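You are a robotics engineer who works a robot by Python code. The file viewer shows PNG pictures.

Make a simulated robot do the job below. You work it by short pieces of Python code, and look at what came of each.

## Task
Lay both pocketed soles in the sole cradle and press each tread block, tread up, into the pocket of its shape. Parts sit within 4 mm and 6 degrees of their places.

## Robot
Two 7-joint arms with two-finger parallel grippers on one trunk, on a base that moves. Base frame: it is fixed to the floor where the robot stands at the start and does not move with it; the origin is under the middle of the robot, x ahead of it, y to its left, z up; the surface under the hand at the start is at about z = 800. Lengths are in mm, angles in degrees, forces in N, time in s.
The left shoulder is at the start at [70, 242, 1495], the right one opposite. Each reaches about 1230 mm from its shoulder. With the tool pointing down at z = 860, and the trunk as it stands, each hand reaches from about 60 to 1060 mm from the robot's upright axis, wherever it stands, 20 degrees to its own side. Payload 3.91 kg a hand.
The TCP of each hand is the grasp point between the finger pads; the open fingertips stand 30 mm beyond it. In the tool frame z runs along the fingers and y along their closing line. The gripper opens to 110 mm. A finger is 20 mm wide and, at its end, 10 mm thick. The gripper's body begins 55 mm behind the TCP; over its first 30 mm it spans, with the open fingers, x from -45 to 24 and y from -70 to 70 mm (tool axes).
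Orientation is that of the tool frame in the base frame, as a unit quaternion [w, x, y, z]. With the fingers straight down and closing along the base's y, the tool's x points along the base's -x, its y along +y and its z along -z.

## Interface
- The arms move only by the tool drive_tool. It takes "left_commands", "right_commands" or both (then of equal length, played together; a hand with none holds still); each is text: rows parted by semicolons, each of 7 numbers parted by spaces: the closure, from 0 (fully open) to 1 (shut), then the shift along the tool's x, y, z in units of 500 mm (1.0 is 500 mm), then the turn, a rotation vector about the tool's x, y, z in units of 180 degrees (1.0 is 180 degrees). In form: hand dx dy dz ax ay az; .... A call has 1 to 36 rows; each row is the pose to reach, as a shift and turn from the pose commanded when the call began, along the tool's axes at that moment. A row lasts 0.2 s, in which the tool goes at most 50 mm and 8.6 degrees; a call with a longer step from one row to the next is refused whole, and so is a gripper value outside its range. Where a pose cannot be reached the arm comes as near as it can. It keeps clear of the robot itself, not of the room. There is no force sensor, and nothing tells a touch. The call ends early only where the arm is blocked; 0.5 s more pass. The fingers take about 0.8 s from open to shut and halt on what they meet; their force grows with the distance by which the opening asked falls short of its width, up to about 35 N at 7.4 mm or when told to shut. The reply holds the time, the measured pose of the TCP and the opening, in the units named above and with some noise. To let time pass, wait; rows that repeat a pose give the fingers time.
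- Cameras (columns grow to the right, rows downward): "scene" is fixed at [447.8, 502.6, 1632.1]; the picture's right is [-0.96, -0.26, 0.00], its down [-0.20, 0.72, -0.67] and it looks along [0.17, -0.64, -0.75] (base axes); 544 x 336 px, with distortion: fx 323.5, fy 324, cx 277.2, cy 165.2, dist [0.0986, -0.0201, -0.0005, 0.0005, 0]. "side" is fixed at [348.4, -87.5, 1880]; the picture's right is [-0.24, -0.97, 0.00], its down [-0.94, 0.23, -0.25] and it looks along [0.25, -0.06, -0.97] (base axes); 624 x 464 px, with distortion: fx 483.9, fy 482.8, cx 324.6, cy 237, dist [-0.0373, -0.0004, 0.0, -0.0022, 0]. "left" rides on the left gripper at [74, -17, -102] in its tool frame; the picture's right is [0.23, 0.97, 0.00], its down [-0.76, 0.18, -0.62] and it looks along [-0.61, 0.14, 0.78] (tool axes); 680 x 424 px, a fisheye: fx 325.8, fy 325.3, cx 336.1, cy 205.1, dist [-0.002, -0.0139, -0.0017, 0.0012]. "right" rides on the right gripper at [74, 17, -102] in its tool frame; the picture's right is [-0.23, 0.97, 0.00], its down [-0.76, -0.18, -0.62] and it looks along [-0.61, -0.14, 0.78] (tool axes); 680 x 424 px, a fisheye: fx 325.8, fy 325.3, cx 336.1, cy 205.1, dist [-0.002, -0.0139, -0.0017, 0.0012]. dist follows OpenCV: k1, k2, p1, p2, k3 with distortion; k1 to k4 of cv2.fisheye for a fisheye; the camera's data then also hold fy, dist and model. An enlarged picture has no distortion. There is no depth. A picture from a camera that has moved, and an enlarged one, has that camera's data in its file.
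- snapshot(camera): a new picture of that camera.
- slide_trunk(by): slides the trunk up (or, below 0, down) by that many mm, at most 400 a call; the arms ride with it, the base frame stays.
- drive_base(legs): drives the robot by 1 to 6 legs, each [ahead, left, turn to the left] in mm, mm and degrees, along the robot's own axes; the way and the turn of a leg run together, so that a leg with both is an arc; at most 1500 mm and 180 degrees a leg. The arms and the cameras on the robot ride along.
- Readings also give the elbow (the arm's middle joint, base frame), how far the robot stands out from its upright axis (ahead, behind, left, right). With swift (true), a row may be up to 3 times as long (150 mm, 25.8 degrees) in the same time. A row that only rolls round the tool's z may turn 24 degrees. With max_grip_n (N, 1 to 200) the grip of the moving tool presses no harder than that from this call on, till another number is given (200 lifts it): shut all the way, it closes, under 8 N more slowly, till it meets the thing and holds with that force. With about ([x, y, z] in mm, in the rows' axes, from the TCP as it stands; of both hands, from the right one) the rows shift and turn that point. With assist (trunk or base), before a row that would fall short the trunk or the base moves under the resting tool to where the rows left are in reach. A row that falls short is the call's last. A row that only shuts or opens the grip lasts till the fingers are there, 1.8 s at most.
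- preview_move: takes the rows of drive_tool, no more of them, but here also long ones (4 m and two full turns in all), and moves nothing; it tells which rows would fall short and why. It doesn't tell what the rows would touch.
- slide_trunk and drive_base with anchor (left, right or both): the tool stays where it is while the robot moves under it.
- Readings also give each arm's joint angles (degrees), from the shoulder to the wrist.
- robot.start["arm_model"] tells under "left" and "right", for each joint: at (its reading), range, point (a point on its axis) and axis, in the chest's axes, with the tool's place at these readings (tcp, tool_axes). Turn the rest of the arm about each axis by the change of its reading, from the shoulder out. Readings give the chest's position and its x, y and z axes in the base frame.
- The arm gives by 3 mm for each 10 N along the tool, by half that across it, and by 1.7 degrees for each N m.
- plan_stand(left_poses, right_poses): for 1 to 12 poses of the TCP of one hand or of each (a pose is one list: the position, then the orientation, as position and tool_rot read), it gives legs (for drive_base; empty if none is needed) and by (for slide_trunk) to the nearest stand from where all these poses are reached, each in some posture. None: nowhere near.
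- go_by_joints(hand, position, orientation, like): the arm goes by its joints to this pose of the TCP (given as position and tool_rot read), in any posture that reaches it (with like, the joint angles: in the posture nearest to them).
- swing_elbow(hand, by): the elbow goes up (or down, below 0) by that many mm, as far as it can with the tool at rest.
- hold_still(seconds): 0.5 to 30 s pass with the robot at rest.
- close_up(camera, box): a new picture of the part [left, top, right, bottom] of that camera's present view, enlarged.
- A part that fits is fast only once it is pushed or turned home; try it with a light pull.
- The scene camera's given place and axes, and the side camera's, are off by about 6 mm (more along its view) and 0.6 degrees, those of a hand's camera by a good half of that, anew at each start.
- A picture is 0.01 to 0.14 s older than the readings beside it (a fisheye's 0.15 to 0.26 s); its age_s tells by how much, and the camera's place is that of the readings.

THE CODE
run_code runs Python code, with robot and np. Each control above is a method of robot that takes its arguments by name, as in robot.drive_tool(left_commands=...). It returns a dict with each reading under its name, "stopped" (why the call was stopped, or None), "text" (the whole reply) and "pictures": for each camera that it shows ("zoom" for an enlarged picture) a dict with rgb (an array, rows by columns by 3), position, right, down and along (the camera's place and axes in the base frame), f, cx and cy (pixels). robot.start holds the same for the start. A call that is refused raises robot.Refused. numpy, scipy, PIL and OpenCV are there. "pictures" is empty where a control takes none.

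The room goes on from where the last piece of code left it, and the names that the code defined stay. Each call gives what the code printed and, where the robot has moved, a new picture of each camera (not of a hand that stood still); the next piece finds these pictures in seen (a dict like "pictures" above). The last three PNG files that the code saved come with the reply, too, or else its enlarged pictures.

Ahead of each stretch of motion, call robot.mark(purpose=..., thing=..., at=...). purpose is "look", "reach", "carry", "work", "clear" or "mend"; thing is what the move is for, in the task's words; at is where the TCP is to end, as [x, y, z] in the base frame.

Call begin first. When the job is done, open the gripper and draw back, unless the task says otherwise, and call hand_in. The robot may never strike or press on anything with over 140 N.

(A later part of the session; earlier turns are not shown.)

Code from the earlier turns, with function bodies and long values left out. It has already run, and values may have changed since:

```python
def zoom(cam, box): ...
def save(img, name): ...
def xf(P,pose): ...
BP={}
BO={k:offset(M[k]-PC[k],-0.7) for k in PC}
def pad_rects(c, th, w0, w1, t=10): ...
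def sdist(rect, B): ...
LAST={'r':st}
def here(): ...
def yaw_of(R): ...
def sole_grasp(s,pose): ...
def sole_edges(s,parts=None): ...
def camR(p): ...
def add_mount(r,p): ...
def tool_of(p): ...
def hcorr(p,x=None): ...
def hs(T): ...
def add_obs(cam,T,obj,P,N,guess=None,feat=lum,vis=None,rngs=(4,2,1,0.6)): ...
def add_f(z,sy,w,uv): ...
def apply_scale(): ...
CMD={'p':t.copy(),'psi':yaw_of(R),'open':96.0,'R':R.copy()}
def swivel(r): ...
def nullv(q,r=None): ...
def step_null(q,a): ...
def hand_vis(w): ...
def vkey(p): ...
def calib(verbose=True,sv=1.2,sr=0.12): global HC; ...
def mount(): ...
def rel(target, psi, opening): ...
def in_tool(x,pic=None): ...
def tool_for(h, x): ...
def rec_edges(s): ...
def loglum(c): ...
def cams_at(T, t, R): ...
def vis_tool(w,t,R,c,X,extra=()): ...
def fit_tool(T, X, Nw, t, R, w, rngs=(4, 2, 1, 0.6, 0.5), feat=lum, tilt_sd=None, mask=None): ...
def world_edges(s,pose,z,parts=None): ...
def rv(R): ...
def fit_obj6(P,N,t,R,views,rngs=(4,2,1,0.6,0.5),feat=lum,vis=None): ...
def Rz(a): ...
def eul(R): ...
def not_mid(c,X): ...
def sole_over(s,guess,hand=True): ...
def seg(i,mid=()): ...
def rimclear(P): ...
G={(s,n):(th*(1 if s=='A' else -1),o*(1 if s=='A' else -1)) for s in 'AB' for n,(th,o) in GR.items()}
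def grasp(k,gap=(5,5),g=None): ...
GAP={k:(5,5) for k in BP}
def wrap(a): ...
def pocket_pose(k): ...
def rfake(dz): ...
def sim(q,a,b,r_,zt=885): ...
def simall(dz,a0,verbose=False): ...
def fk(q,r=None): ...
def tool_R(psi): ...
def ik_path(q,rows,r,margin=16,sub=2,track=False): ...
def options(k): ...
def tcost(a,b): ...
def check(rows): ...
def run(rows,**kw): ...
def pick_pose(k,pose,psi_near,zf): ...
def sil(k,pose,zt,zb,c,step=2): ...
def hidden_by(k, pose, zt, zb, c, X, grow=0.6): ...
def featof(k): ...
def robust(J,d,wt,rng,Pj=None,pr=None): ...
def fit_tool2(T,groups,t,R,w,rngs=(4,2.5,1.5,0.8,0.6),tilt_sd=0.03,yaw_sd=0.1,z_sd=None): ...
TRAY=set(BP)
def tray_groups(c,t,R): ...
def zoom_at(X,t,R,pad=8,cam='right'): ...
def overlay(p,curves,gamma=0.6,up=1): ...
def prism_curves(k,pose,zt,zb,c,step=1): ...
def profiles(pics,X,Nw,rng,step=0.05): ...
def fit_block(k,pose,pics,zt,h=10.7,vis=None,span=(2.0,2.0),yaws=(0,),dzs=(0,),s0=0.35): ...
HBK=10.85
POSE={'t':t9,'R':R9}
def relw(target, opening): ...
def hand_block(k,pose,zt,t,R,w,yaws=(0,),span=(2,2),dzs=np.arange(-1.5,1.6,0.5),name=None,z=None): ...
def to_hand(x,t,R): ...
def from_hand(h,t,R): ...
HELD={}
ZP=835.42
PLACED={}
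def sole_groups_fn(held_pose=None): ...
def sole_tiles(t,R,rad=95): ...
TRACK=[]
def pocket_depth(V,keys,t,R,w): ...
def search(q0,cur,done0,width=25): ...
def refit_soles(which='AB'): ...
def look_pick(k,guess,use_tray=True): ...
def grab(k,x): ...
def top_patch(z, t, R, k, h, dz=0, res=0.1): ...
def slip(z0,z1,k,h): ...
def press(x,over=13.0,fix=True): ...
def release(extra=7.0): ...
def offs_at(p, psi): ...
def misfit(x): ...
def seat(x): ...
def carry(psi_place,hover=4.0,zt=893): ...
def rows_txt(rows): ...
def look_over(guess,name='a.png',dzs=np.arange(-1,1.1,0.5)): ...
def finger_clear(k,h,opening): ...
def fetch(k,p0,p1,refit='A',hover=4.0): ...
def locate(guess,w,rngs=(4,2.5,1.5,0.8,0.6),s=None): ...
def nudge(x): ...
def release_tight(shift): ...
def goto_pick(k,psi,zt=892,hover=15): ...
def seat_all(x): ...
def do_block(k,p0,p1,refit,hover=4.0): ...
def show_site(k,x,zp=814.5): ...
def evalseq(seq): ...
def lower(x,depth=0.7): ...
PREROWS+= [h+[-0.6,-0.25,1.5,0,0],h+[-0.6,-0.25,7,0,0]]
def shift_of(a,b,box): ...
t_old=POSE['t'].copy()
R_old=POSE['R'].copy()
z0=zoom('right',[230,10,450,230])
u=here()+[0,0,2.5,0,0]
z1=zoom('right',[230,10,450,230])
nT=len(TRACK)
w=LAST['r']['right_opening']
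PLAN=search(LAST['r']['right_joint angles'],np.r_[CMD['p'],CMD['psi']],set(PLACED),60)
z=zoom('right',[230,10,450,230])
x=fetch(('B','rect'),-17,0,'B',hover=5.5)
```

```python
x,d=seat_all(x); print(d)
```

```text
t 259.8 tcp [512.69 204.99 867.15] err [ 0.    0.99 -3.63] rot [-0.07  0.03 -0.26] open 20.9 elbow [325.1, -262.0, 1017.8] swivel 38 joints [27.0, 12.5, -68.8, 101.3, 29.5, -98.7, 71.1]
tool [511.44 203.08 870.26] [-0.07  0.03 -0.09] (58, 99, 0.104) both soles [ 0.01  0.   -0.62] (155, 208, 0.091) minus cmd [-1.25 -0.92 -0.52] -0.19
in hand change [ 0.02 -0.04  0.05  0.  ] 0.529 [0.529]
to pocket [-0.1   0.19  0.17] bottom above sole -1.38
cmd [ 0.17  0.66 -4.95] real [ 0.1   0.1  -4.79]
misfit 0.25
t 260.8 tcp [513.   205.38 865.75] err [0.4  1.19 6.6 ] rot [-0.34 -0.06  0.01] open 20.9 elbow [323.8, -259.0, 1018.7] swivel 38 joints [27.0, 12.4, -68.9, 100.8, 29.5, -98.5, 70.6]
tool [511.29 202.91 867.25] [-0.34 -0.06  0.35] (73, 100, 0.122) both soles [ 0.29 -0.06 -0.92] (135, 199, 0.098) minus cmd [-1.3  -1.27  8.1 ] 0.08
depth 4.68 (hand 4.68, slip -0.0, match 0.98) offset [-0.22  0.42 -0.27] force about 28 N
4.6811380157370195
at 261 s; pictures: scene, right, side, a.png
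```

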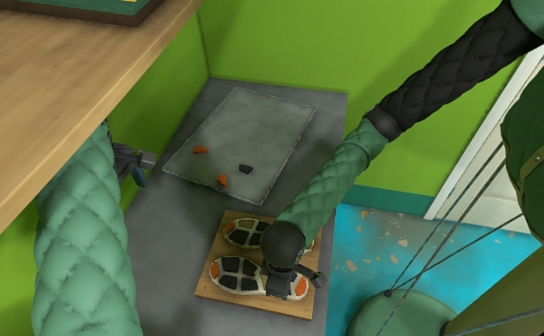

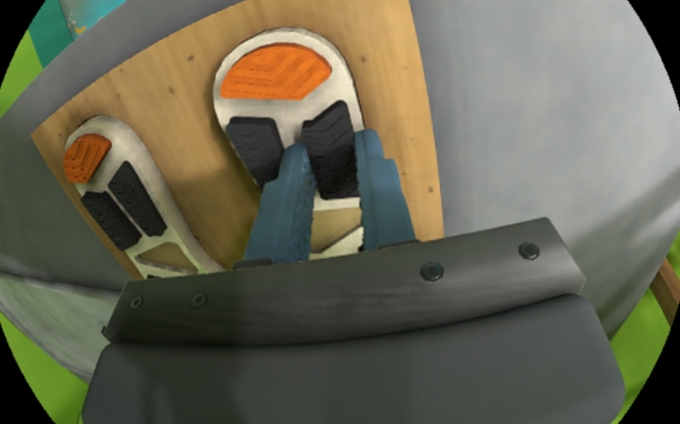

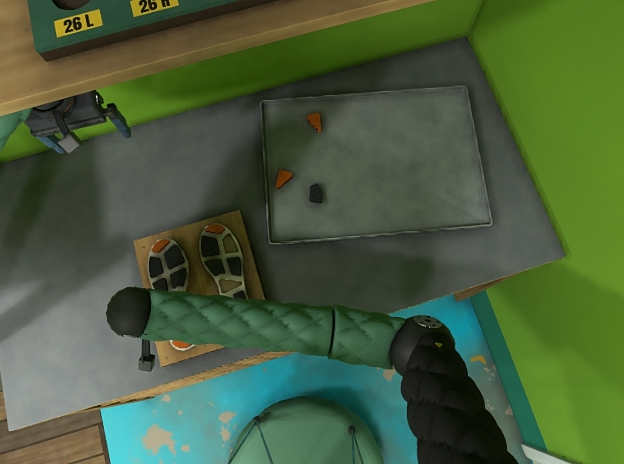

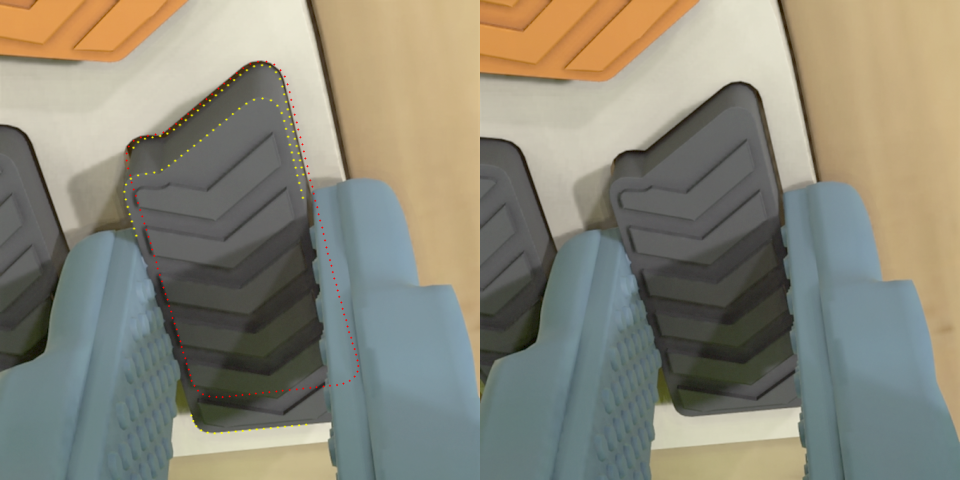

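```python
k=('B','rect'); HELD['defl']=8.8
release_tight((0,0.5))
t,R=POSE['t'],POSE['R']; z=zoom('right',[215,70,415,230]); p=cams_at([z],t,R)[0]; C=[]
for m in (('B','rect'),('B','thin')):
    X,_,_=prism_curves(m,pocket_pose(m),ZP-3.4+HBK,ZP,p['position'],3); C.append((X[vis_tool(LAST['r']['right_opening'],t,R,p['position'],X)],(255,255,0)))
save(overlay(p,C,gamma=0.55),'a.png')
```

```text
t 261.8 tcp [512.72 205.56 865.42] err [ 0.12  0.87 -1.94] rot [-0.41 -0.02  0.01] open 24.0 elbow [327.9, -260.3, 1019.7] swivel 39 joints [27.4, 12.5, -69.4, 101.0, 29.8, -98.5, 71.1]
tool [512.09 202.81 866.19] [-0.41 -0.02  0.28] (47, 65, 0.132) both soles [ 0.11  0.21 -0.79] (123, 180, 0.109) minus cmd [-0.51 -1.88 -1.17] 0.0
{'Bheel': [23.2, 28.6], 'Bthin': [1.0, 35.0], 'Brect': [0.9, 0.8]}
at 262 s; pictures: scene, right, side, a.png
```

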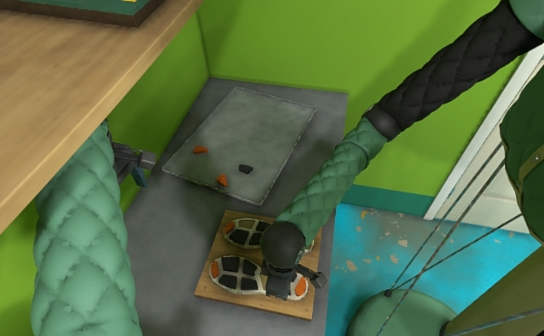

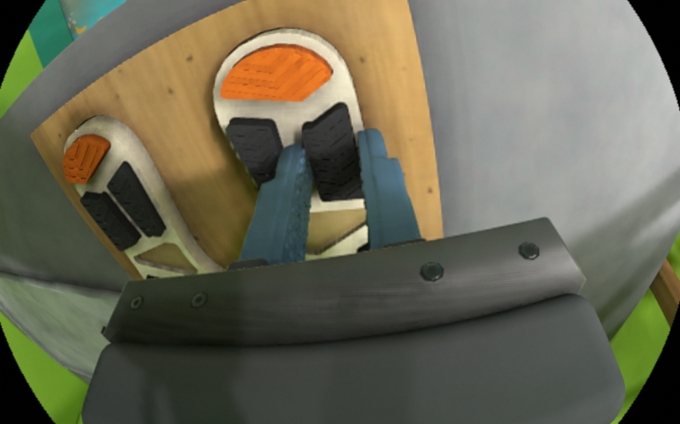

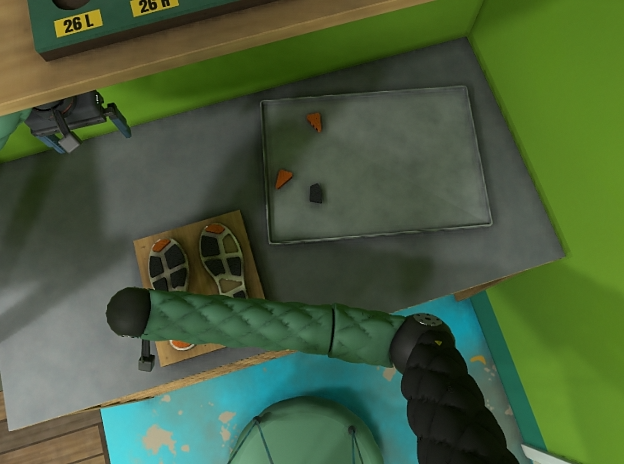

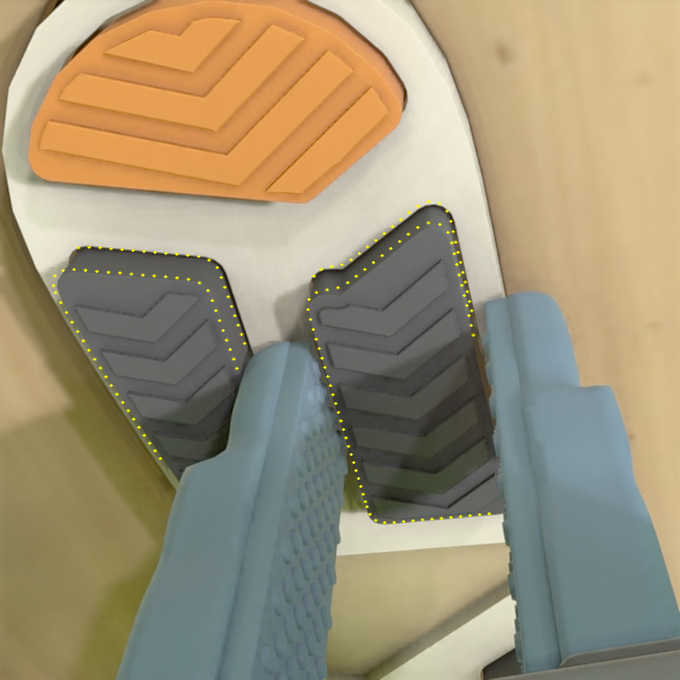

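```python
h=here(); PREROWS+=[h+[0,0,1.5,0,0],h+[0,0,7,0,0]]
x=fetch(('A','fore'),66,84,'AB',hover=5.5); print(misfit(x))
```

```text
predicted elbow y min -506, z max 1197, end [ 382. -503. 1193.] j7 -18..73
t 266.1 tcp [ 733.97 -168.77  855.35] err [ 1.1   0.67 -0.61] rot [0.03 0.19 0.02] open 54.9 elbow [376.4, -505.1, 1183.4] swivel 75 joints [43.2, 40.5, -70.8, 90.4, 55.0, -77.2, -18.4]
tool [ 731.57 -169.56  856.75] [ 0.03  0.19 66.09] minus cmd [-1.3  -0.12  0.79] yaw diff 0.00 0.559 [0.423, 0.447, 0.49, 0.52, 0.535, 0.559, 0.556, 0.522, 0.445, 0.386, 0.342, 0.323, 0.293]
sole A [590.91  71.69 835.4 ] [0.19 0.19 4.43] (710, 914, 0.106) change [ 0.02 -0.09  0.02]
sole B [583.69 192.98 835.17] [-0.86  0.18  2.39] (632, 823, 0.095) change [ 0.45 -0.32 -0.58]
t 268.1 tcp [ 733.64 -168.6   838.57] err [ 0.25  0.97 -1.89] rot [0.12 0.03 0.06] open 43.9 elbow [376.3, -499.2, 1177.4] swivel 76 joints [42.6, 39.8, -70.9, 88.8, 54.4, -76.0, -19.0]
('A', 'fore') width 45.2 opening 43.9 in hand [  3.84   3.32 -79.08 -24.25] vs plan [-1.07 -1.9   0.25  0.5 ] tips above block bottom 5.10 0.539 [0.432, 0.458, 0.472, 0.511, 0.537, 0.539, 0.527, 0.504, 0.441]
finger clearance {'Atrap': 2.9, 'Atoe': 2.3, 'Anotch': 16.4, 'Abig': 17.6}
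predicted elbow y min -504, z max 1188, end [ 428. -391. 1142.] j7 -19..-16
t 272.2 tcp [656.76  47.44 872.86] err [ 0.02 -0.39 -2.89] rot [-0.15  0.06 -0.16] open 43.9 elbow [429.3, -393.3, 1139.9] swivel 67 joints [44.9, 27.4, -77.9, 96.8, 49.2, -84.4, -16.5]
tool [655.59  46.83 875.68] [-0.15  0.06 83.35] (228, 271, 0.049) both soles [-0.    0.   -0.01] (229, 274, 0.049) minus cmd [-1.15 -0.99 -0.07] -0.16
in hand change [ 0.23 -0.02 -0.15 -0.5 ] 0.579 [0.577, 0.579, 0.564, 0.529, 0.487]
to pocket [0.52 0.77 0.31] bottom above sole 4.66
0.8848134031641758
at 272 s; pictures: scene, right, side, b.png, a.png
```

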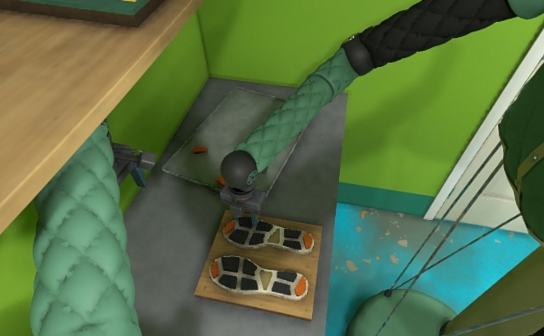

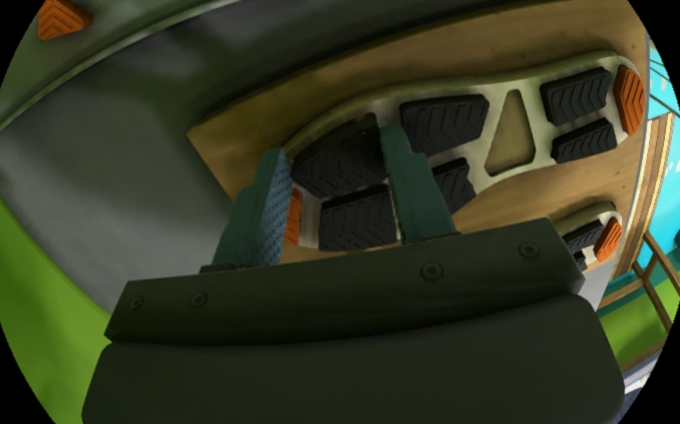

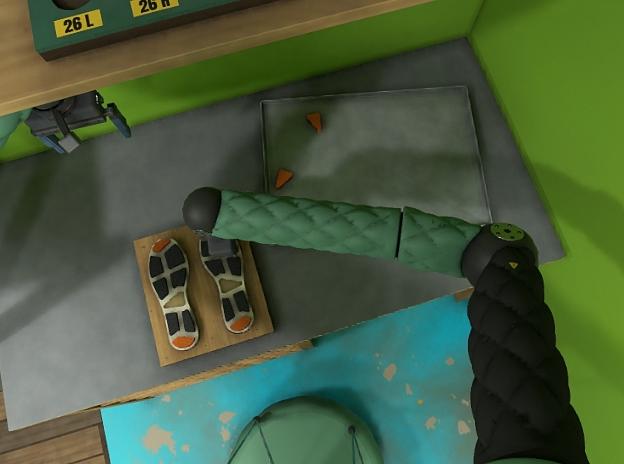

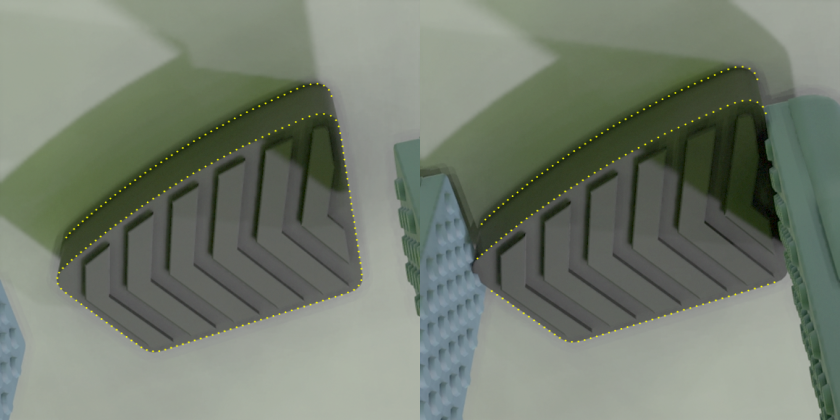

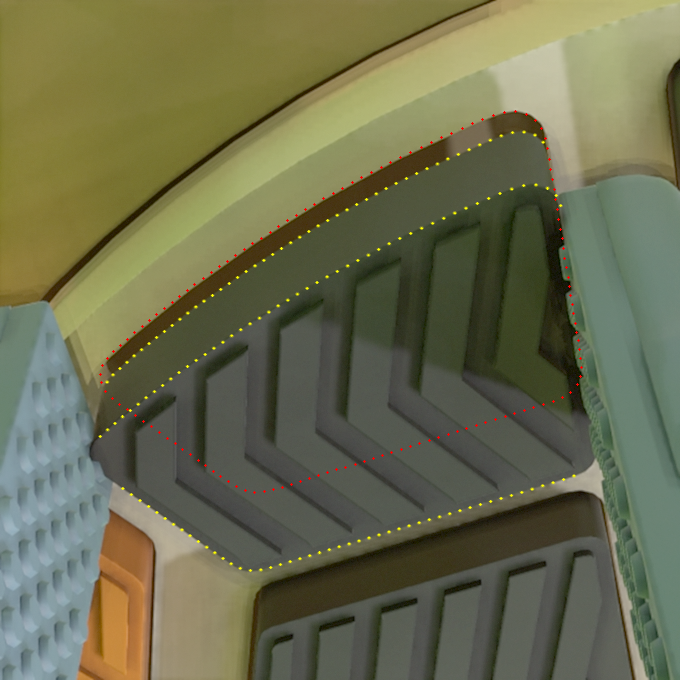

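```python
x,d=seat_all(x); print(d)
```

```text
t 273.9 tcp [658.85  47.84 867.59] err [ 1.43 -0.86 -2.7 ] rot [-0.11  0.1   0.05] open 43.9 elbow [426.1, -392.6, 1141.9] swivel 67 joints [44.9, 27.2, -78.1, 96.1, 49.1, -84.1, -17.1]
tool [656.32  47.21 869.99] [-0.11  0.1  83.81] (182, 224, 0.044) both soles [ 0.01  0.08 -0.01] (183, 237, 0.049) minus cmd [-1.1  -1.48 -0.3 ] -0.01
in hand change [0.02 0.04 0.   0.  ] 0.548 [0.548]
to pocket [-0.14  0.39 -0.14] bottom above sole -1.03
cmd [ 0.69  0.87 -5.47] real [ 0.74  0.38 -5.69]
misfit 0.45
t 274.9 tcp [658.77  48.67 866.07] err [ 1.5  -0.41  7.75] rot [-0.13 -0.15  0.13] open 43.9 elbow [426.1, -391.7, 1142.2] swivel 67 joints [44.7, 26.9, -78.1, 95.5, 48.8, -83.8, -17.4]
tool [655.99  47.58 867.81] [-0.13 -0.15 83.75] (180, 221, 0.042) both soles [0.02 0.06 0.  ] (181, 228, 0.047) minus cmd [-1.28 -1.5   9.49] 0.07
depth 3.21 (hand 3.21, slip -0.0, match 0.99) offset [ 0.19  0.02 -0.08] force about 33 N
3.212940356605941
at 275 s; pictures: scene, right, side, a.png
```

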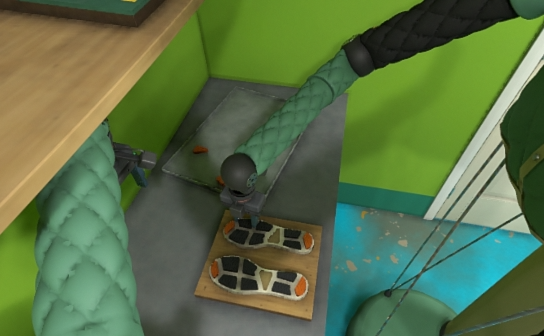

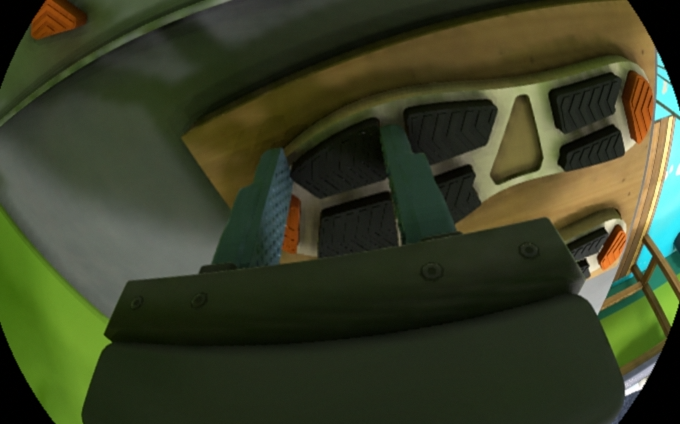

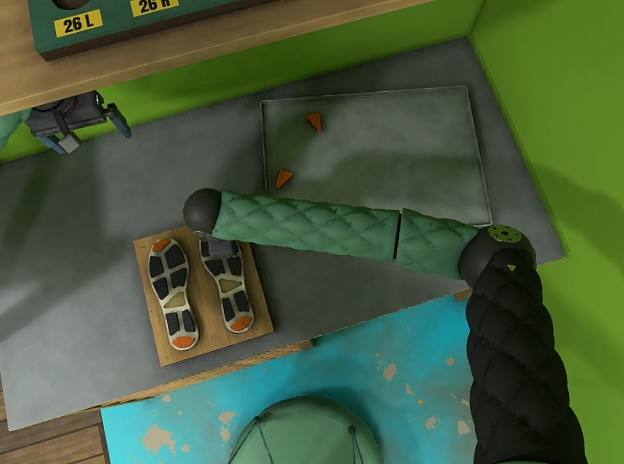

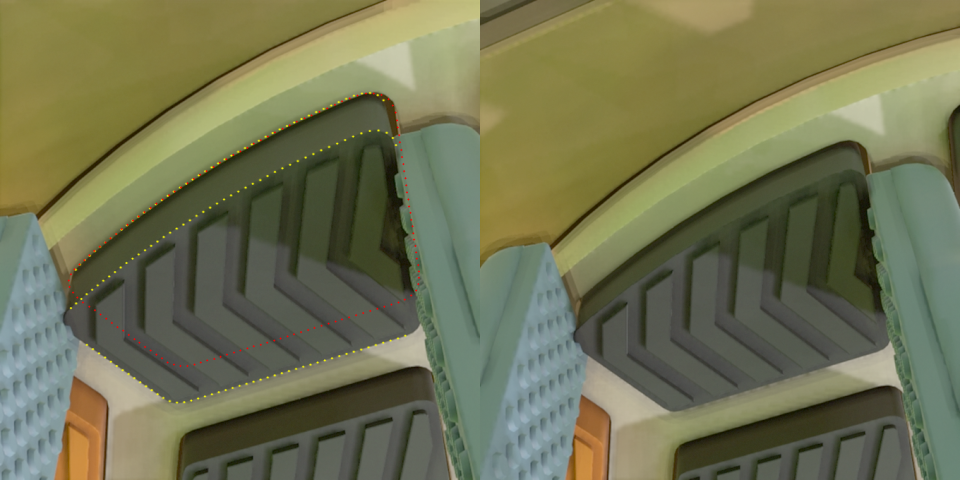

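```python
release_tight((-0.1,0))
t,R=POSE['t'],POSE['R']; z=zoom('right',[265,80,505,260]); p=cams_at([z],t,R)[0]; C=[]
for m in (('A','fore'),('A','big'),('A','trap')):
    X,_,_=prism_curves(m,pocket_pose(m),ZP-3.4+HBK,ZP,p['position'],3); C.append((X[vis_tool(LAST['r']['right_opening'],t,R,p['position'],X)],(255,255,0)))
save(overlay(p,C,gamma=0.55),'a.png')
```

```text
t 276.0 tcp [657.3   51.04 865.86] err [ 0.13  1.96 -1.64] rot [-0.16  0.03  0.17] open 46.8 elbow [426.0, -390.5, 1142.3] swivel 67 joints [44.7, 26.9, -78.1, 95.8, 48.7, -84.0, -17.1]
tool [655.29  49.37 867.14] [-0.16  0.03 83.87] (179, 212, 0.044) both soles [-0.01 -0.02 -0.01] (181, 228, 0.048) minus cmd [-1.87  0.29 -0.37] 0.19
{'Atrap': [57.2, 0.4], 'Atoe': [0.7, 50.6], 'Abig': [22.6, 16.8], 'Afore': [-0.0, 1.6]}
at 276 s; pictures: scene, right, side, a.png
```

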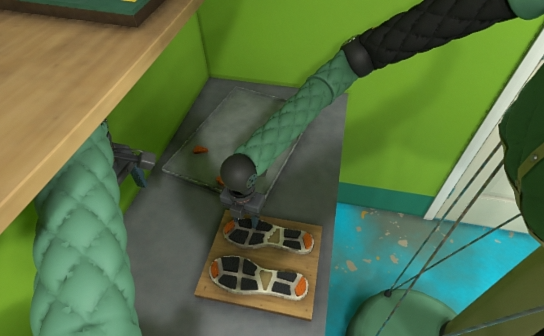

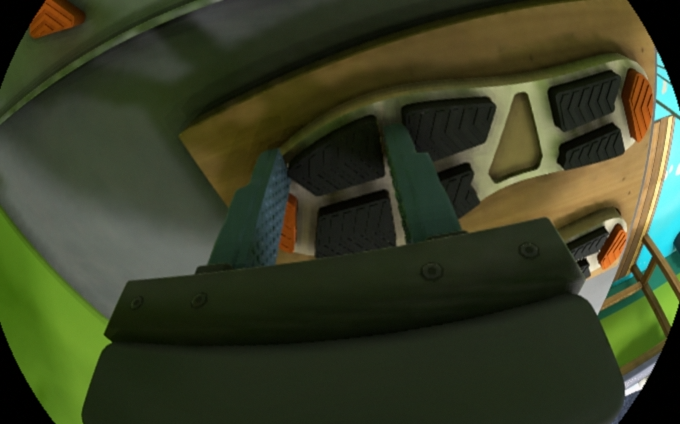

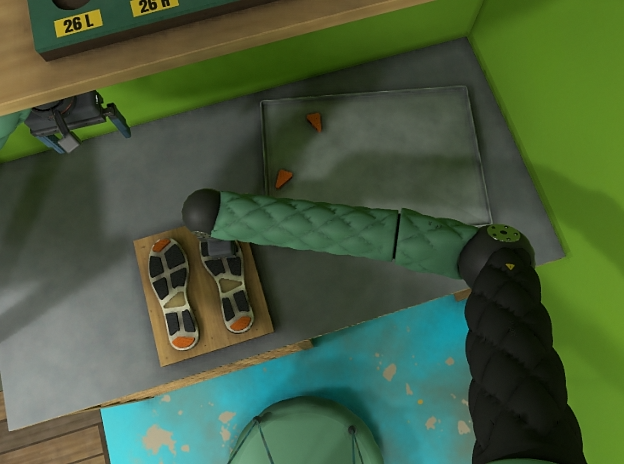

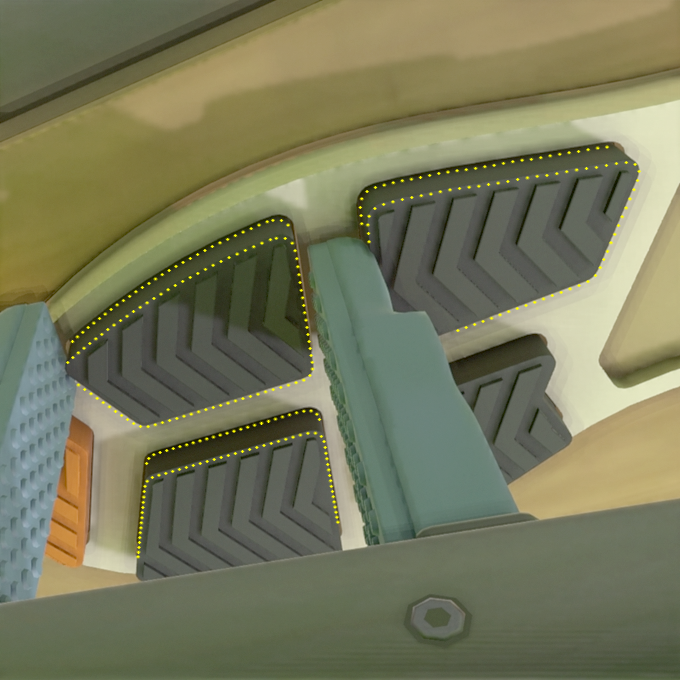

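```python
t,R=POSE['t'],POSE['R']; w=LAST['r']['right_opening']; best=[]
for dx in np.arange(-1,1.6,0.25):
    for dy in np.arange(-2.5,1,0.25):
        rc=pad_rects(t[:2]+[dx,dy],yaw_of(R)+90,-w/2,w/2)
        c=min(sdist(r_,xf(BO[m],PLACED[m])) for m in (('A','trap'),('A','toe'),('A','fore')) for r_ in rc); best.append((round(c,2),dx,dy))
best.sort(reverse=True); print(best[:5])
for k_ in (('A','tri'),('B','tri')):
    c,th,w0,op,rc,_=grasp(k_,(0,0)); pp=pocket_pose(k_)
    print(k_,w0,{m[1]:[round(sdist(xf(r_,pp),xf(BO[m],pocket_pose(m))),1) for r_ in rc] for m in PLACED if m[0]==k_[0] and np.linalg.norm(PLACED[m][:2]-pp[:2])<65})
```

```text
[(0.78, np.float64(0.75), np.float64(-0.75)), (0.78, np.float64(0.75), np.float64(-1.0)), (0.77, np.float64(0.75), np.float64(-0.5)), (0.75, np.float64(0.75), np.float64(-1.25)), (0.73, np.float64(0.5), np.float64(-2.5))]
('A', 'tri') 47.106964666148315 {'trap': [4.7, 34.4], 'notch': [36.6, 21.1], 'thin': [39.9, 12.1], 'rect': [9.2, 26.1]}
('B', 'tri') 47.074574436466776 {'trap': [4.7, 34.4], 'notch': [36.6, 21.1], 'thin': [39.9, 12.1], 'rect': [9.2, 26.1]}
at 276 s; pictures: none, as the robot has not moved
```

```python
h=here(); PREROWS+=[h+[0.7,-1.0,1.5,0,0],h+[0.7,-1.2,7,0,0]]
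x=fetch(('A','tri'),56,184,'AB',hover=5.0); print(misfit(x))
```

```text
predicted elbow y min -429, z max 1169, end [ 423. -422. 1162.] j7 -17..-9
t 279.0 tcp [788.55 -93.1  853.75] err [ 1.71 -0.04 -2.39] rot [0.1  0.12 0.05] open 56.7 elbow [421.7, -427.5, 1160.6] swivel 69 joints [45.3, 31.0, -69.1, 81.8, 53.3, -80.0, -9.7]
tool [786.41 -93.72 856.75] [ 0.1   0.12 56.52] minus cmd [-0.43 -0.65  0.61] yaw diff -0.15 0.516 [0.412, 0.442, 0.476, 0.502, 0.513, 0.516, 0.512, 0.498, 0.472, 0.449, 0.431, 0.406, 0.381]
sole A [591.42  71.53 835.37] [0.21 0.18 4.34] (580, 734, 0.11) change [ 0.5  -0.16 -0.09]
sole B [583.68 193.02 835.14] [-0.92  0.18  2.41] (593, 762, 0.097) change [-0.    0.04  0.02]
t 281.0 tcp [786.05 -92.07 838.24] err [ 0.26  0.16 -2.4 ] rot [ 0.16 -0.13 -0.14] open 45.6 elbow [420.4, -422.9, 1154.1] swivel 69 joints [44.5, 30.5, -69.1, 80.6, 52.6, -78.7, -9.7]
('A', 'tri') width 47.1 opening 45.6 in hand [  -3.85   -4.91 -178.6   -25.25] vs plan [-0.45 -0.74  1.2  -0.5 ] tips above block bottom 6.10 0.499 [0.444, 0.477, 0.496, 0.499, 0.492, 0.477, 0.453, 0.43, 0.419]
finger clearance {'Atrap': 6.2, 'Anotch': 21.4, 'Athin': 11.7, 'Arect': 7.4}
predicted elbow y min -446, z max 1208, end [ 467. -409. 1200.] j7 -100..-9
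t 287.1 tcp [564.09  69.46 873.81] err [ 2.9   2.18 -2.62] rot [-0.26  0.39 -0.31] open 45.6 elbow [469.6, -409.1, 1200.5] swivel 80 joints [54.8, 28.8, -97.0, 106.4, 52.4, -77.6, -99.0]
tool [560.91  67.   876.26] [  -0.26    0.38 -177.29] (124, 124, 0.032) both soles [-0.15  0.01 -0.32] (301, 317, 0.087) minus cmd [-0.28 -0.28 -0.16] -0.23
in hand change [ 0.07  0.1  -0.15  0.  ] 0.536 [0.511, 0.531, 0.536, 0.534, 0.52]
to pocket [0.21 0.02 0.38] bottom above sole 4.74
0.3599181942066714
at 287 s; pictures: scene, right, side, b.png, a.png
```

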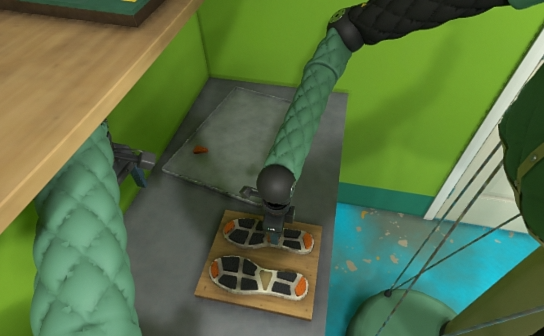

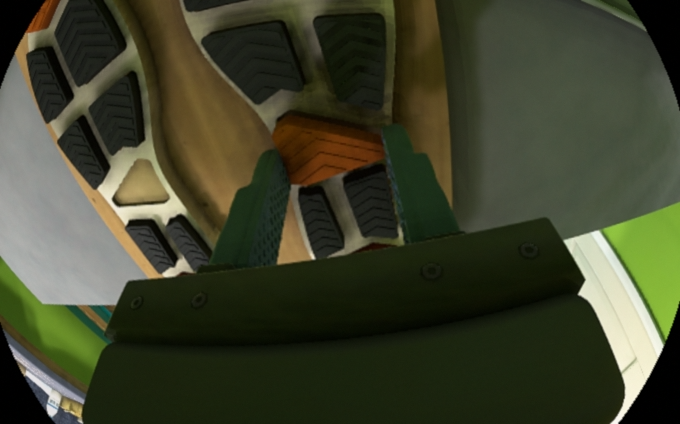

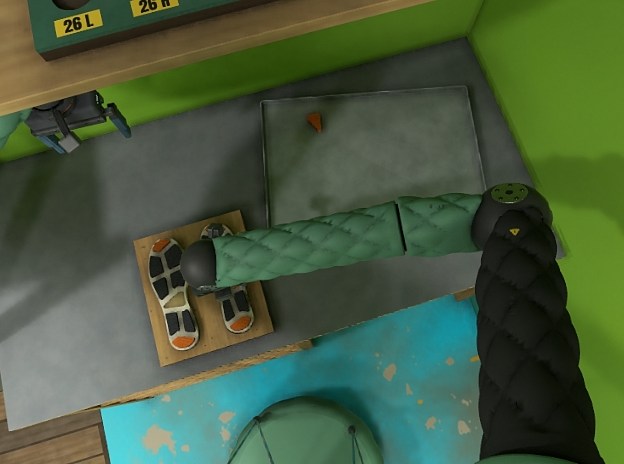

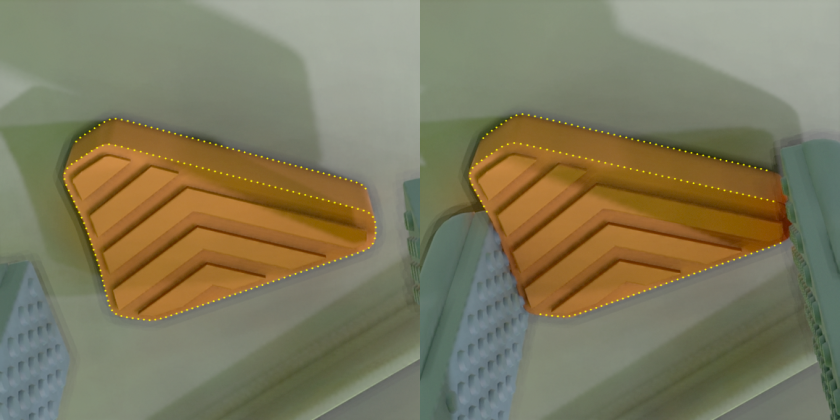

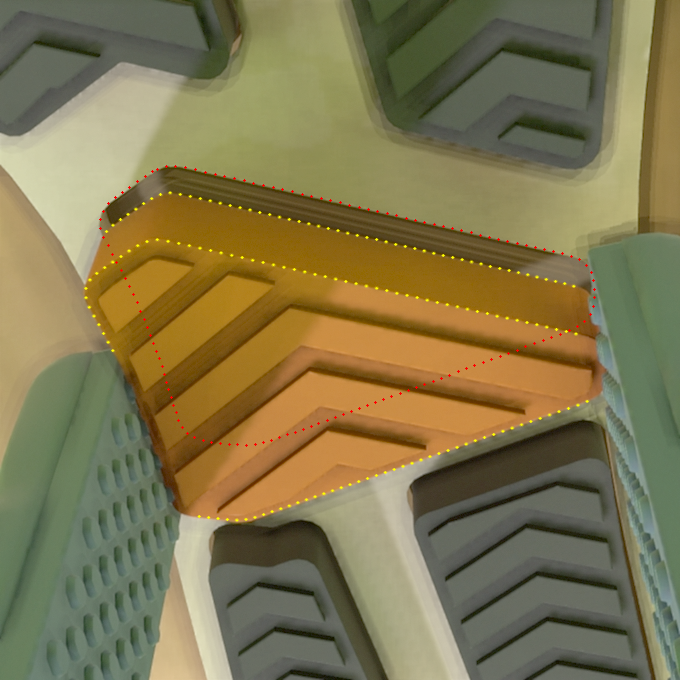

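```python
x,d=seat_all(x); print(d)
```

```text
t 288.1 tcp [562.96  68.54 869.13] err [ 1.38  0.81 -1.7 ] rot [-0.13 -0.32 -0.26] open 45.6 elbow [467.0, -406.5, 1199.7] swivel 79 joints [54.6, 28.7, -97.2, 106.0, 51.6, -77.0, -99.3]
tool [560.71  67.4  871.07] [  -0.13   -0.32 -176.88] (84, 84, 0.03) both soles [-0.11  0.01 -0.11] (264, 276, 0.053) minus cmd [-0.87 -0.33  0.24] -0.21
in hand change [-0.33 -0.21  0.25  0.  ] 0.491 [0.491]
to pocket [ 0.12 -0.64 -0.28] bottom above sole -0.45
cmd [ 0.39  0.45 -5.6 ] real [-0.2   0.41 -5.19]
misfit 0.72
NOT PRESSED
t 288.7 tcp [563.94  69.63 867.95] err [ 2.24  2.54 -2.07] rot [-0.08 -0.31 -0.27] open 45.6 elbow [467.0, -406.5, 1199.7] swivel 80 joints [54.5, 28.7, -97.3, 106.0, 51.5, -76.9, -99.3]
tool [560.72  66.78 870.34] [  -0.08   -0.31 -176.89] (82, 82, 0.03) both soles [-0.14  0.02 -0.21] (261, 274, 0.051) minus cmd [-0.98 -0.31  0.31] -0.21
in hand change [-0.39 -0.12  0.15  0.  ] 0.523 [0.523]
to pocket [ 0.05  0.07 -0.17] bottom above sole -1.18
misfit 0.10
t 289.8 tcp [563.4   69.02 865.29] err [1.66 1.84 7.08] rot [-0.24 -0.25  0.08] open 45.6 elbow [466.1, -403.1, 1198.2] swivel 80 joints [54.4, 28.6, -97.2, 105.3, 51.8, -76.7, -99.8]
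tool [560.97  66.9  868.14] [  -0.23   -0.25 -176.84] (81, 81, 0.03) both soles [-0.02 -0.03 -0.01] (260, 273, 0.067) minus cmd [-0.77 -0.28  9.93] 0.01
depth 3.38 (hand 3.38, slip -0.0, match 1.00) offset [-0.19 -0.05 -0.22] force about 32 N
3.376474870898278
at 290 s; pictures: scene, right, side, a.png
```

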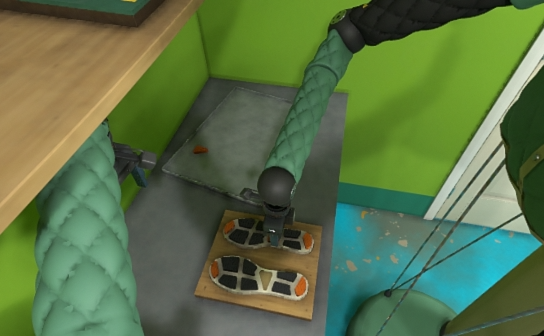

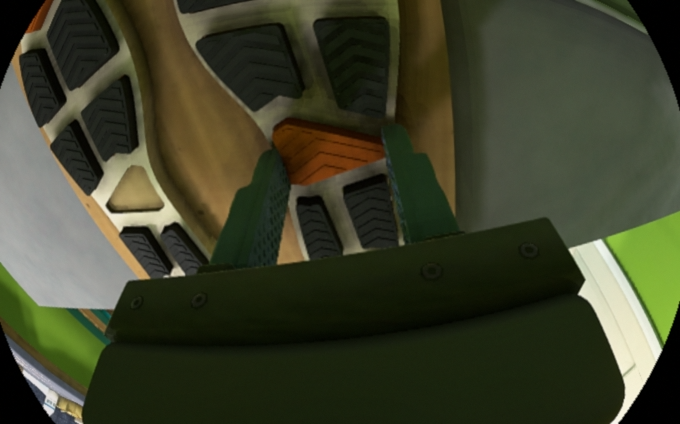

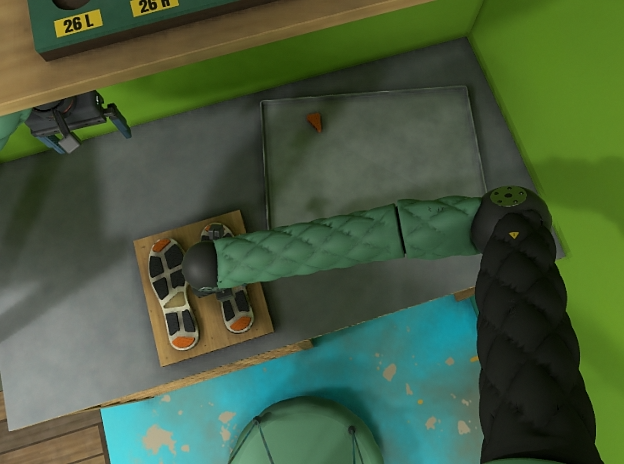

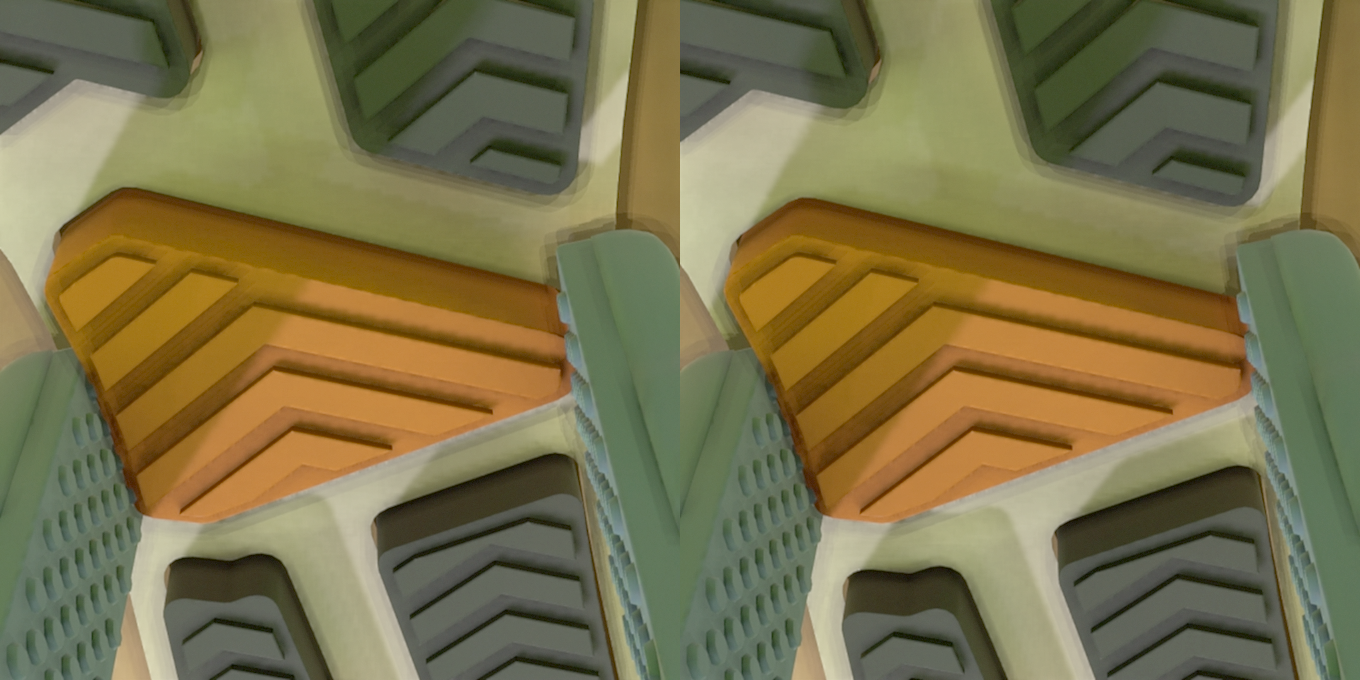

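```python
release(6.0)
x=fetch(('B','tri'),89,3,'AB',hover=5.0); print(misfit(x))
```

```text
t 290.8 tcp [564.91  69.99 864.59] err [ 3.17  2.81 -2.64] rot [-0.18 -0.03  0.03] open 52.8 elbow [467.8, -404.5, 1196.9] swivel 80 joints [54.4, 28.6, -97.3, 105.5, 51.7, -76.8, -99.6]
predicted elbow y min -458, z max 1227, end [ 479. -407. 1218.] j7 -99..-59
t 294.8 tcp [ 914.98 -209.3   853.41] err [ 2.4   1.55 -2.72] rot [ 0.07  0.16 -0.14] open 57.0 elbow [477.0, -412.6, 1221.7] swivel 79 joints [55.4, 29.6, -75.0, 59.8, 65.1, -72.2, -58.8]
tool [ 911.78 -210.4   857.25] [ 0.07  0.16 88.66] minus cmd [-0.8   0.44  1.12] yaw diff 0.00 0.527 [0.439, 0.461, 0.495, 0.518, 0.527, 0.525, 0.519, 0.499, 0.461, 0.448, 0.425, 0.388, 0.351]
sole A [591.16  71.79 835.3 ] [0.25 0.06 4.14] (353, 529, 0.093) change [-0.26  0.26 -0.2 ]
sole B [583.68 193.02 835.15] [-0.91  0.13  2.4 ] (574, 763, 0.087) change [ 0.    0.   -0.01]
t 296.7 tcp [ 913.73 -210.08  838.01] err [ 2.16  0.81 -2.12] rot [ 0.18 -0.02 -0.23] open 45.9 elbow [478.7, -406.9, 1215.5] swivel 79 joints [54.6, 28.9, -74.9, 58.2, 64.7, -70.9, -59.6]
('B', 'tri') width 47.1 opening 45.9 in hand [  2.81  -4.95   0.59 -25.25] vs plan [ 0.08 -0.2   0.5  -0.5 ] tips above block bottom 6.10 0.513 [0.461, 0.491, 0.508, 0.513, 0.51, 0.502, 0.481, 0.446, 0.427]
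finger clearance {'Btrap': 4.2, 'Bnotch': 21.1, 'Bthin': 12.1, 'Brect': 9.5}
predicted elbow y min -435, z max 1226, end [ 379. -270. 1052.] j7 -59..71
t 302.3 tcp [554.47 195.65 874.  ] err [-0.52  0.93 -2.95] rot [-0.35  0.05 -0.2 ] open 45.9 elbow [375.0, -270.3, 1049.3] swivel 46 joints [33.5, 13.9, -72.1, 98.6, 35.6, -95.8, 70.7]
tool [553.73 195.08 876.28] [-0.35  0.05  1.71] (146, 146, 0.047) both soles [ 0.05 -0.04 -0.09] (219, 242, 0.067) minus cmd [-1.25  0.36 -0.67] -0.11
in hand change [-0.43 -0.06 -0.25  0.5 ] 0.514 [0.487, 0.503, 0.508, 0.514, 0.504]
to pocket [ 0.92 -0.74  0.36] bottom above sole 5.26
1.0845547024620468
at 302 s; pictures: scene, right, side, b.png, a.png
```

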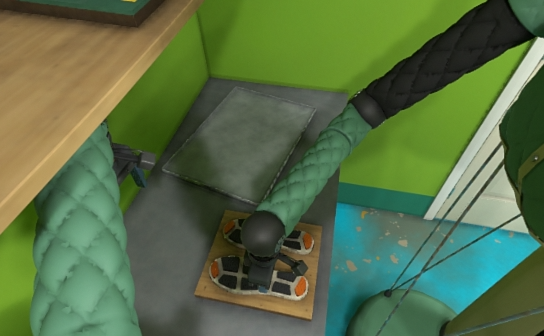

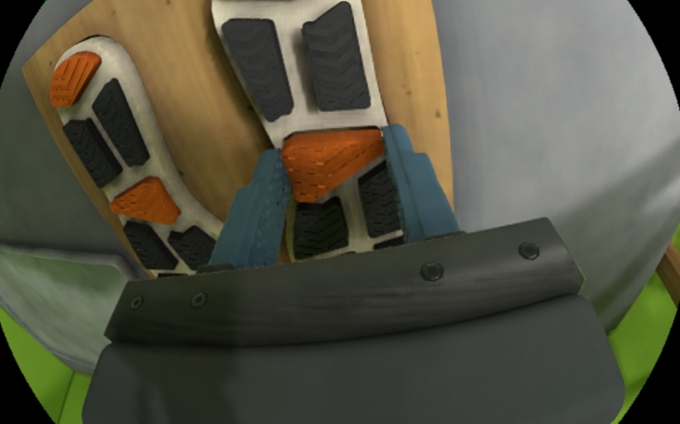

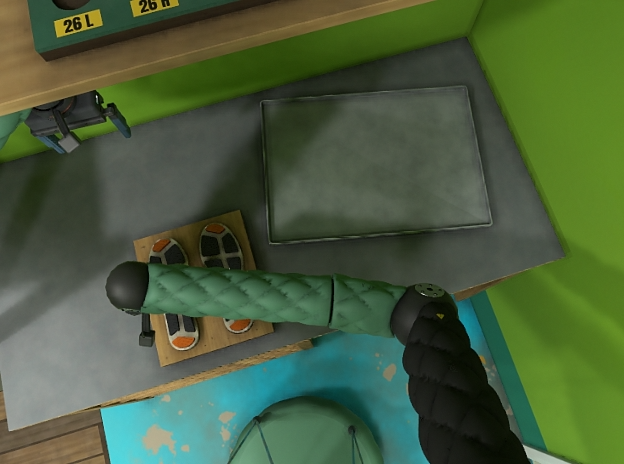

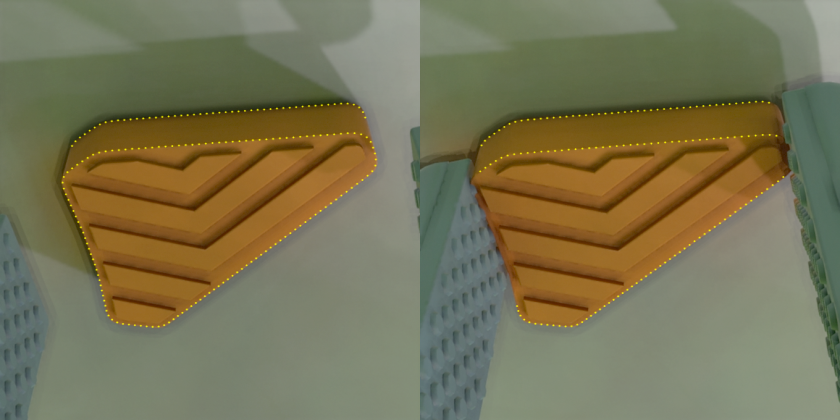

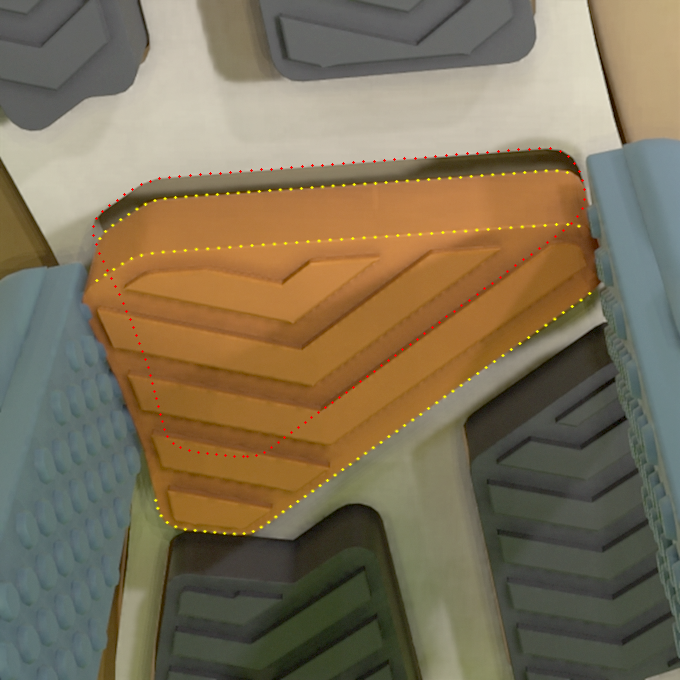

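```python
x,d=seat_all(x); print(d)
```

```text
t 303.3 tcp [555.69 196.91 867.63] err [-0.33  2.17 -2.9 ] rot [-0.27  0.01  0.  ] open 45.9 elbow [371.3, -276.1, 1051.5] swivel 46 joints [33.5, 13.9, -72.3, 97.9, 35.6, -95.2, 70.0]
tool [554.54 194.72 871.27] [-0.27  0.01  2.19] (104, 104, 0.04) both soles [-0.09 -0.03 -0.02] (191, 196, 0.066) minus cmd [-1.48 -0.02  0.75] 0.02
in hand change [0.02 0.11 0.35 0.  ] 0.506 [0.506]
to pocket [ 0.05 -0.51 -0.48] bottom above sole 0.25
cmd [ 1.03  0.03 -6.42] real [ 0.8  -0.35 -5.01]
misfit 0.52
t 304.3 tcp [555.26 196.71 866.15] err [-0.86  2.46  8.87] rot [ 0.11 -0.16 -0.05] open 45.9 elbow [373.7, -274.2, 1050.1] swivel 46 joints [33.5, 13.9, -72.5, 97.5, 35.6, -94.3, 70.4]
tool [553.89 194.19 868.16] [ 0.11 -0.16  1.68] (103, 103, 0.035) both soles [-0.19 -0.04 -0.16] (190, 195, 0.072) minus cmd [-2.22 -0.06 10.88] -0.01
depth 2.86 (hand 2.86, slip -0.0, match 0.99) offset [0.74 0.04 0.03] force about 34 N
2.862074891462157
at 304 s; pictures: scene, right, side, a.png
```

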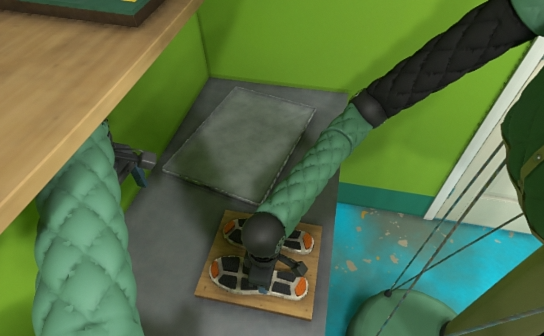

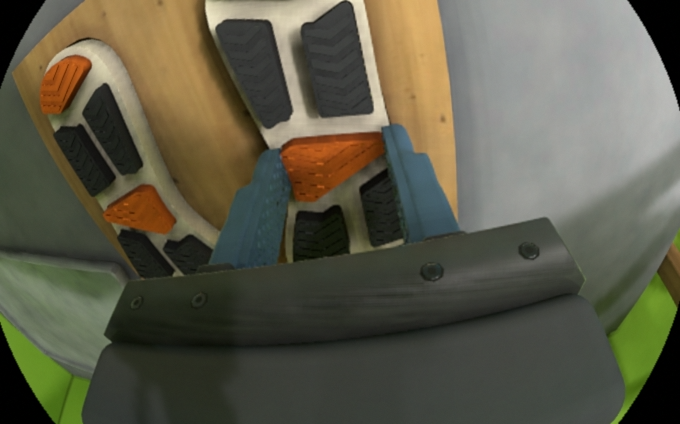

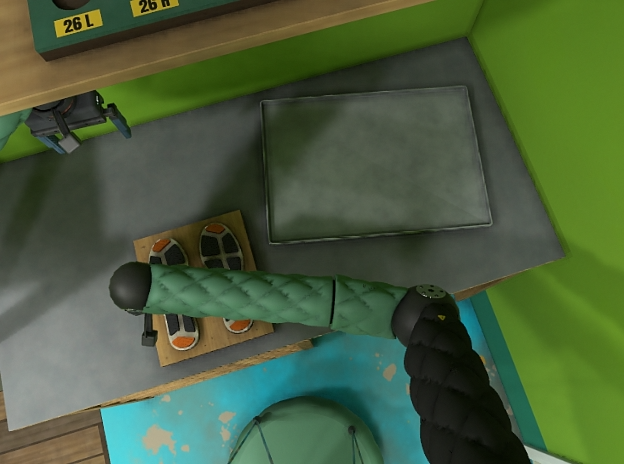

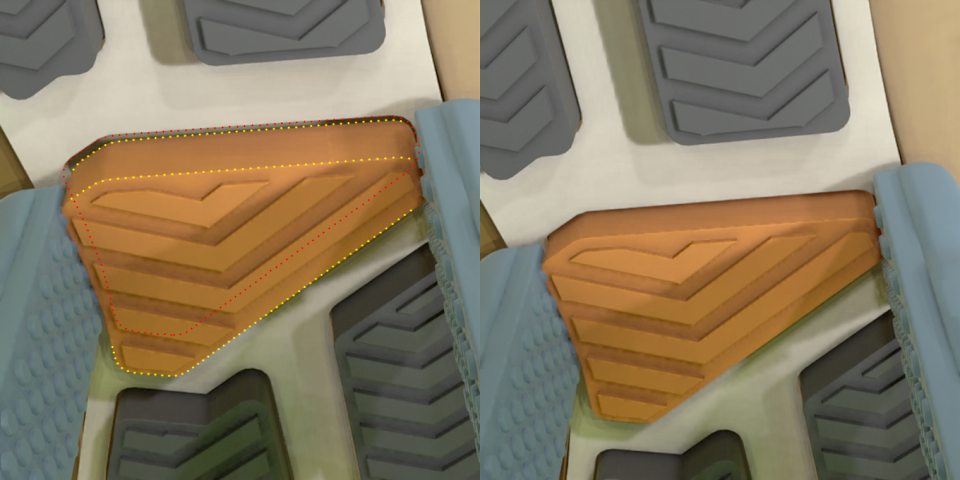

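```python
k=('B','tri'); t,R=POSE['t'],POSE['R']; z=zoom('right',[268,100,398,230]); p=cams_at([z],t,R)[0]; w=LAST['r']['right_opening']
xh=from_hand(HELD['h'],t,R); print(xh,pocket_pose(k))
res=[]
for dep in np.arange(1.5,4.6,0.25):
    x_,s_,n_,ss=fit_block(k,xh[:3],[p],ZP-dep+HBK,HBK-dep,vis=lambda c,X:vis_tool(w,t,R,c,X),span=(1.0,1.0),dzs=[0]); res.append((dep,s_,(x_[:3]-pocket_pose(k)).round(2)))
for r_ in res: print(r_)
X,_,_=prism_curves(k,pocket_pose(k),ZP-3.4+HBK,ZP,p['position'],3)
save(overlay(p,[(X[vis_tool(w,t,R,p['position'],X)],(255,255,0))],gamma=0.55),'a.png')
```

```text
[556.43539646 189.36479827   2.36580112 843.40792511] [557.17318591 189.40362391   2.4       ]
(np.float64(1.5), 0.413, array([-1.02, -0.68, -0.03]))
(np.float64(1.75), 0.446, array([-1.05, -0.23, -0.23]))
(np.float64(2.0), 0.468, array([-0.93, -0.26, -0.23]))
(np.float64(2.25), 0.535, array([-1.02,  0.1 , -0.23]))
(np.float64(2.5), 0.553, array([-0.9 ,  0.13, -0.28]))
(np.float64(2.75), 0.548, array([-0.81,  0.16, -0.33]))
(np.float64(3.0), 0.516, array([-0.72,  0.22, -0.33]))
(np.float64(3.25), 0.488, array([-0.57,  0.28, -0.58]))
(np.float64(3.5), 0.495, array([-0.39,  0.16, -0.38]))
(np.float64(3.75), 0.485, array([-0.3 ,  0.31, -0.38]))
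(np.float64(4.0), 0.47, array([-0.21,  0.34, -0.48]))
(np.float64(4.25), 0.451, array([-0.03,  0.34, -0.53]))
(np.float64(4.5), 0.443, array([ 0.09,  0.28, -0.53]))
at 304 s; pictures: a.png
```

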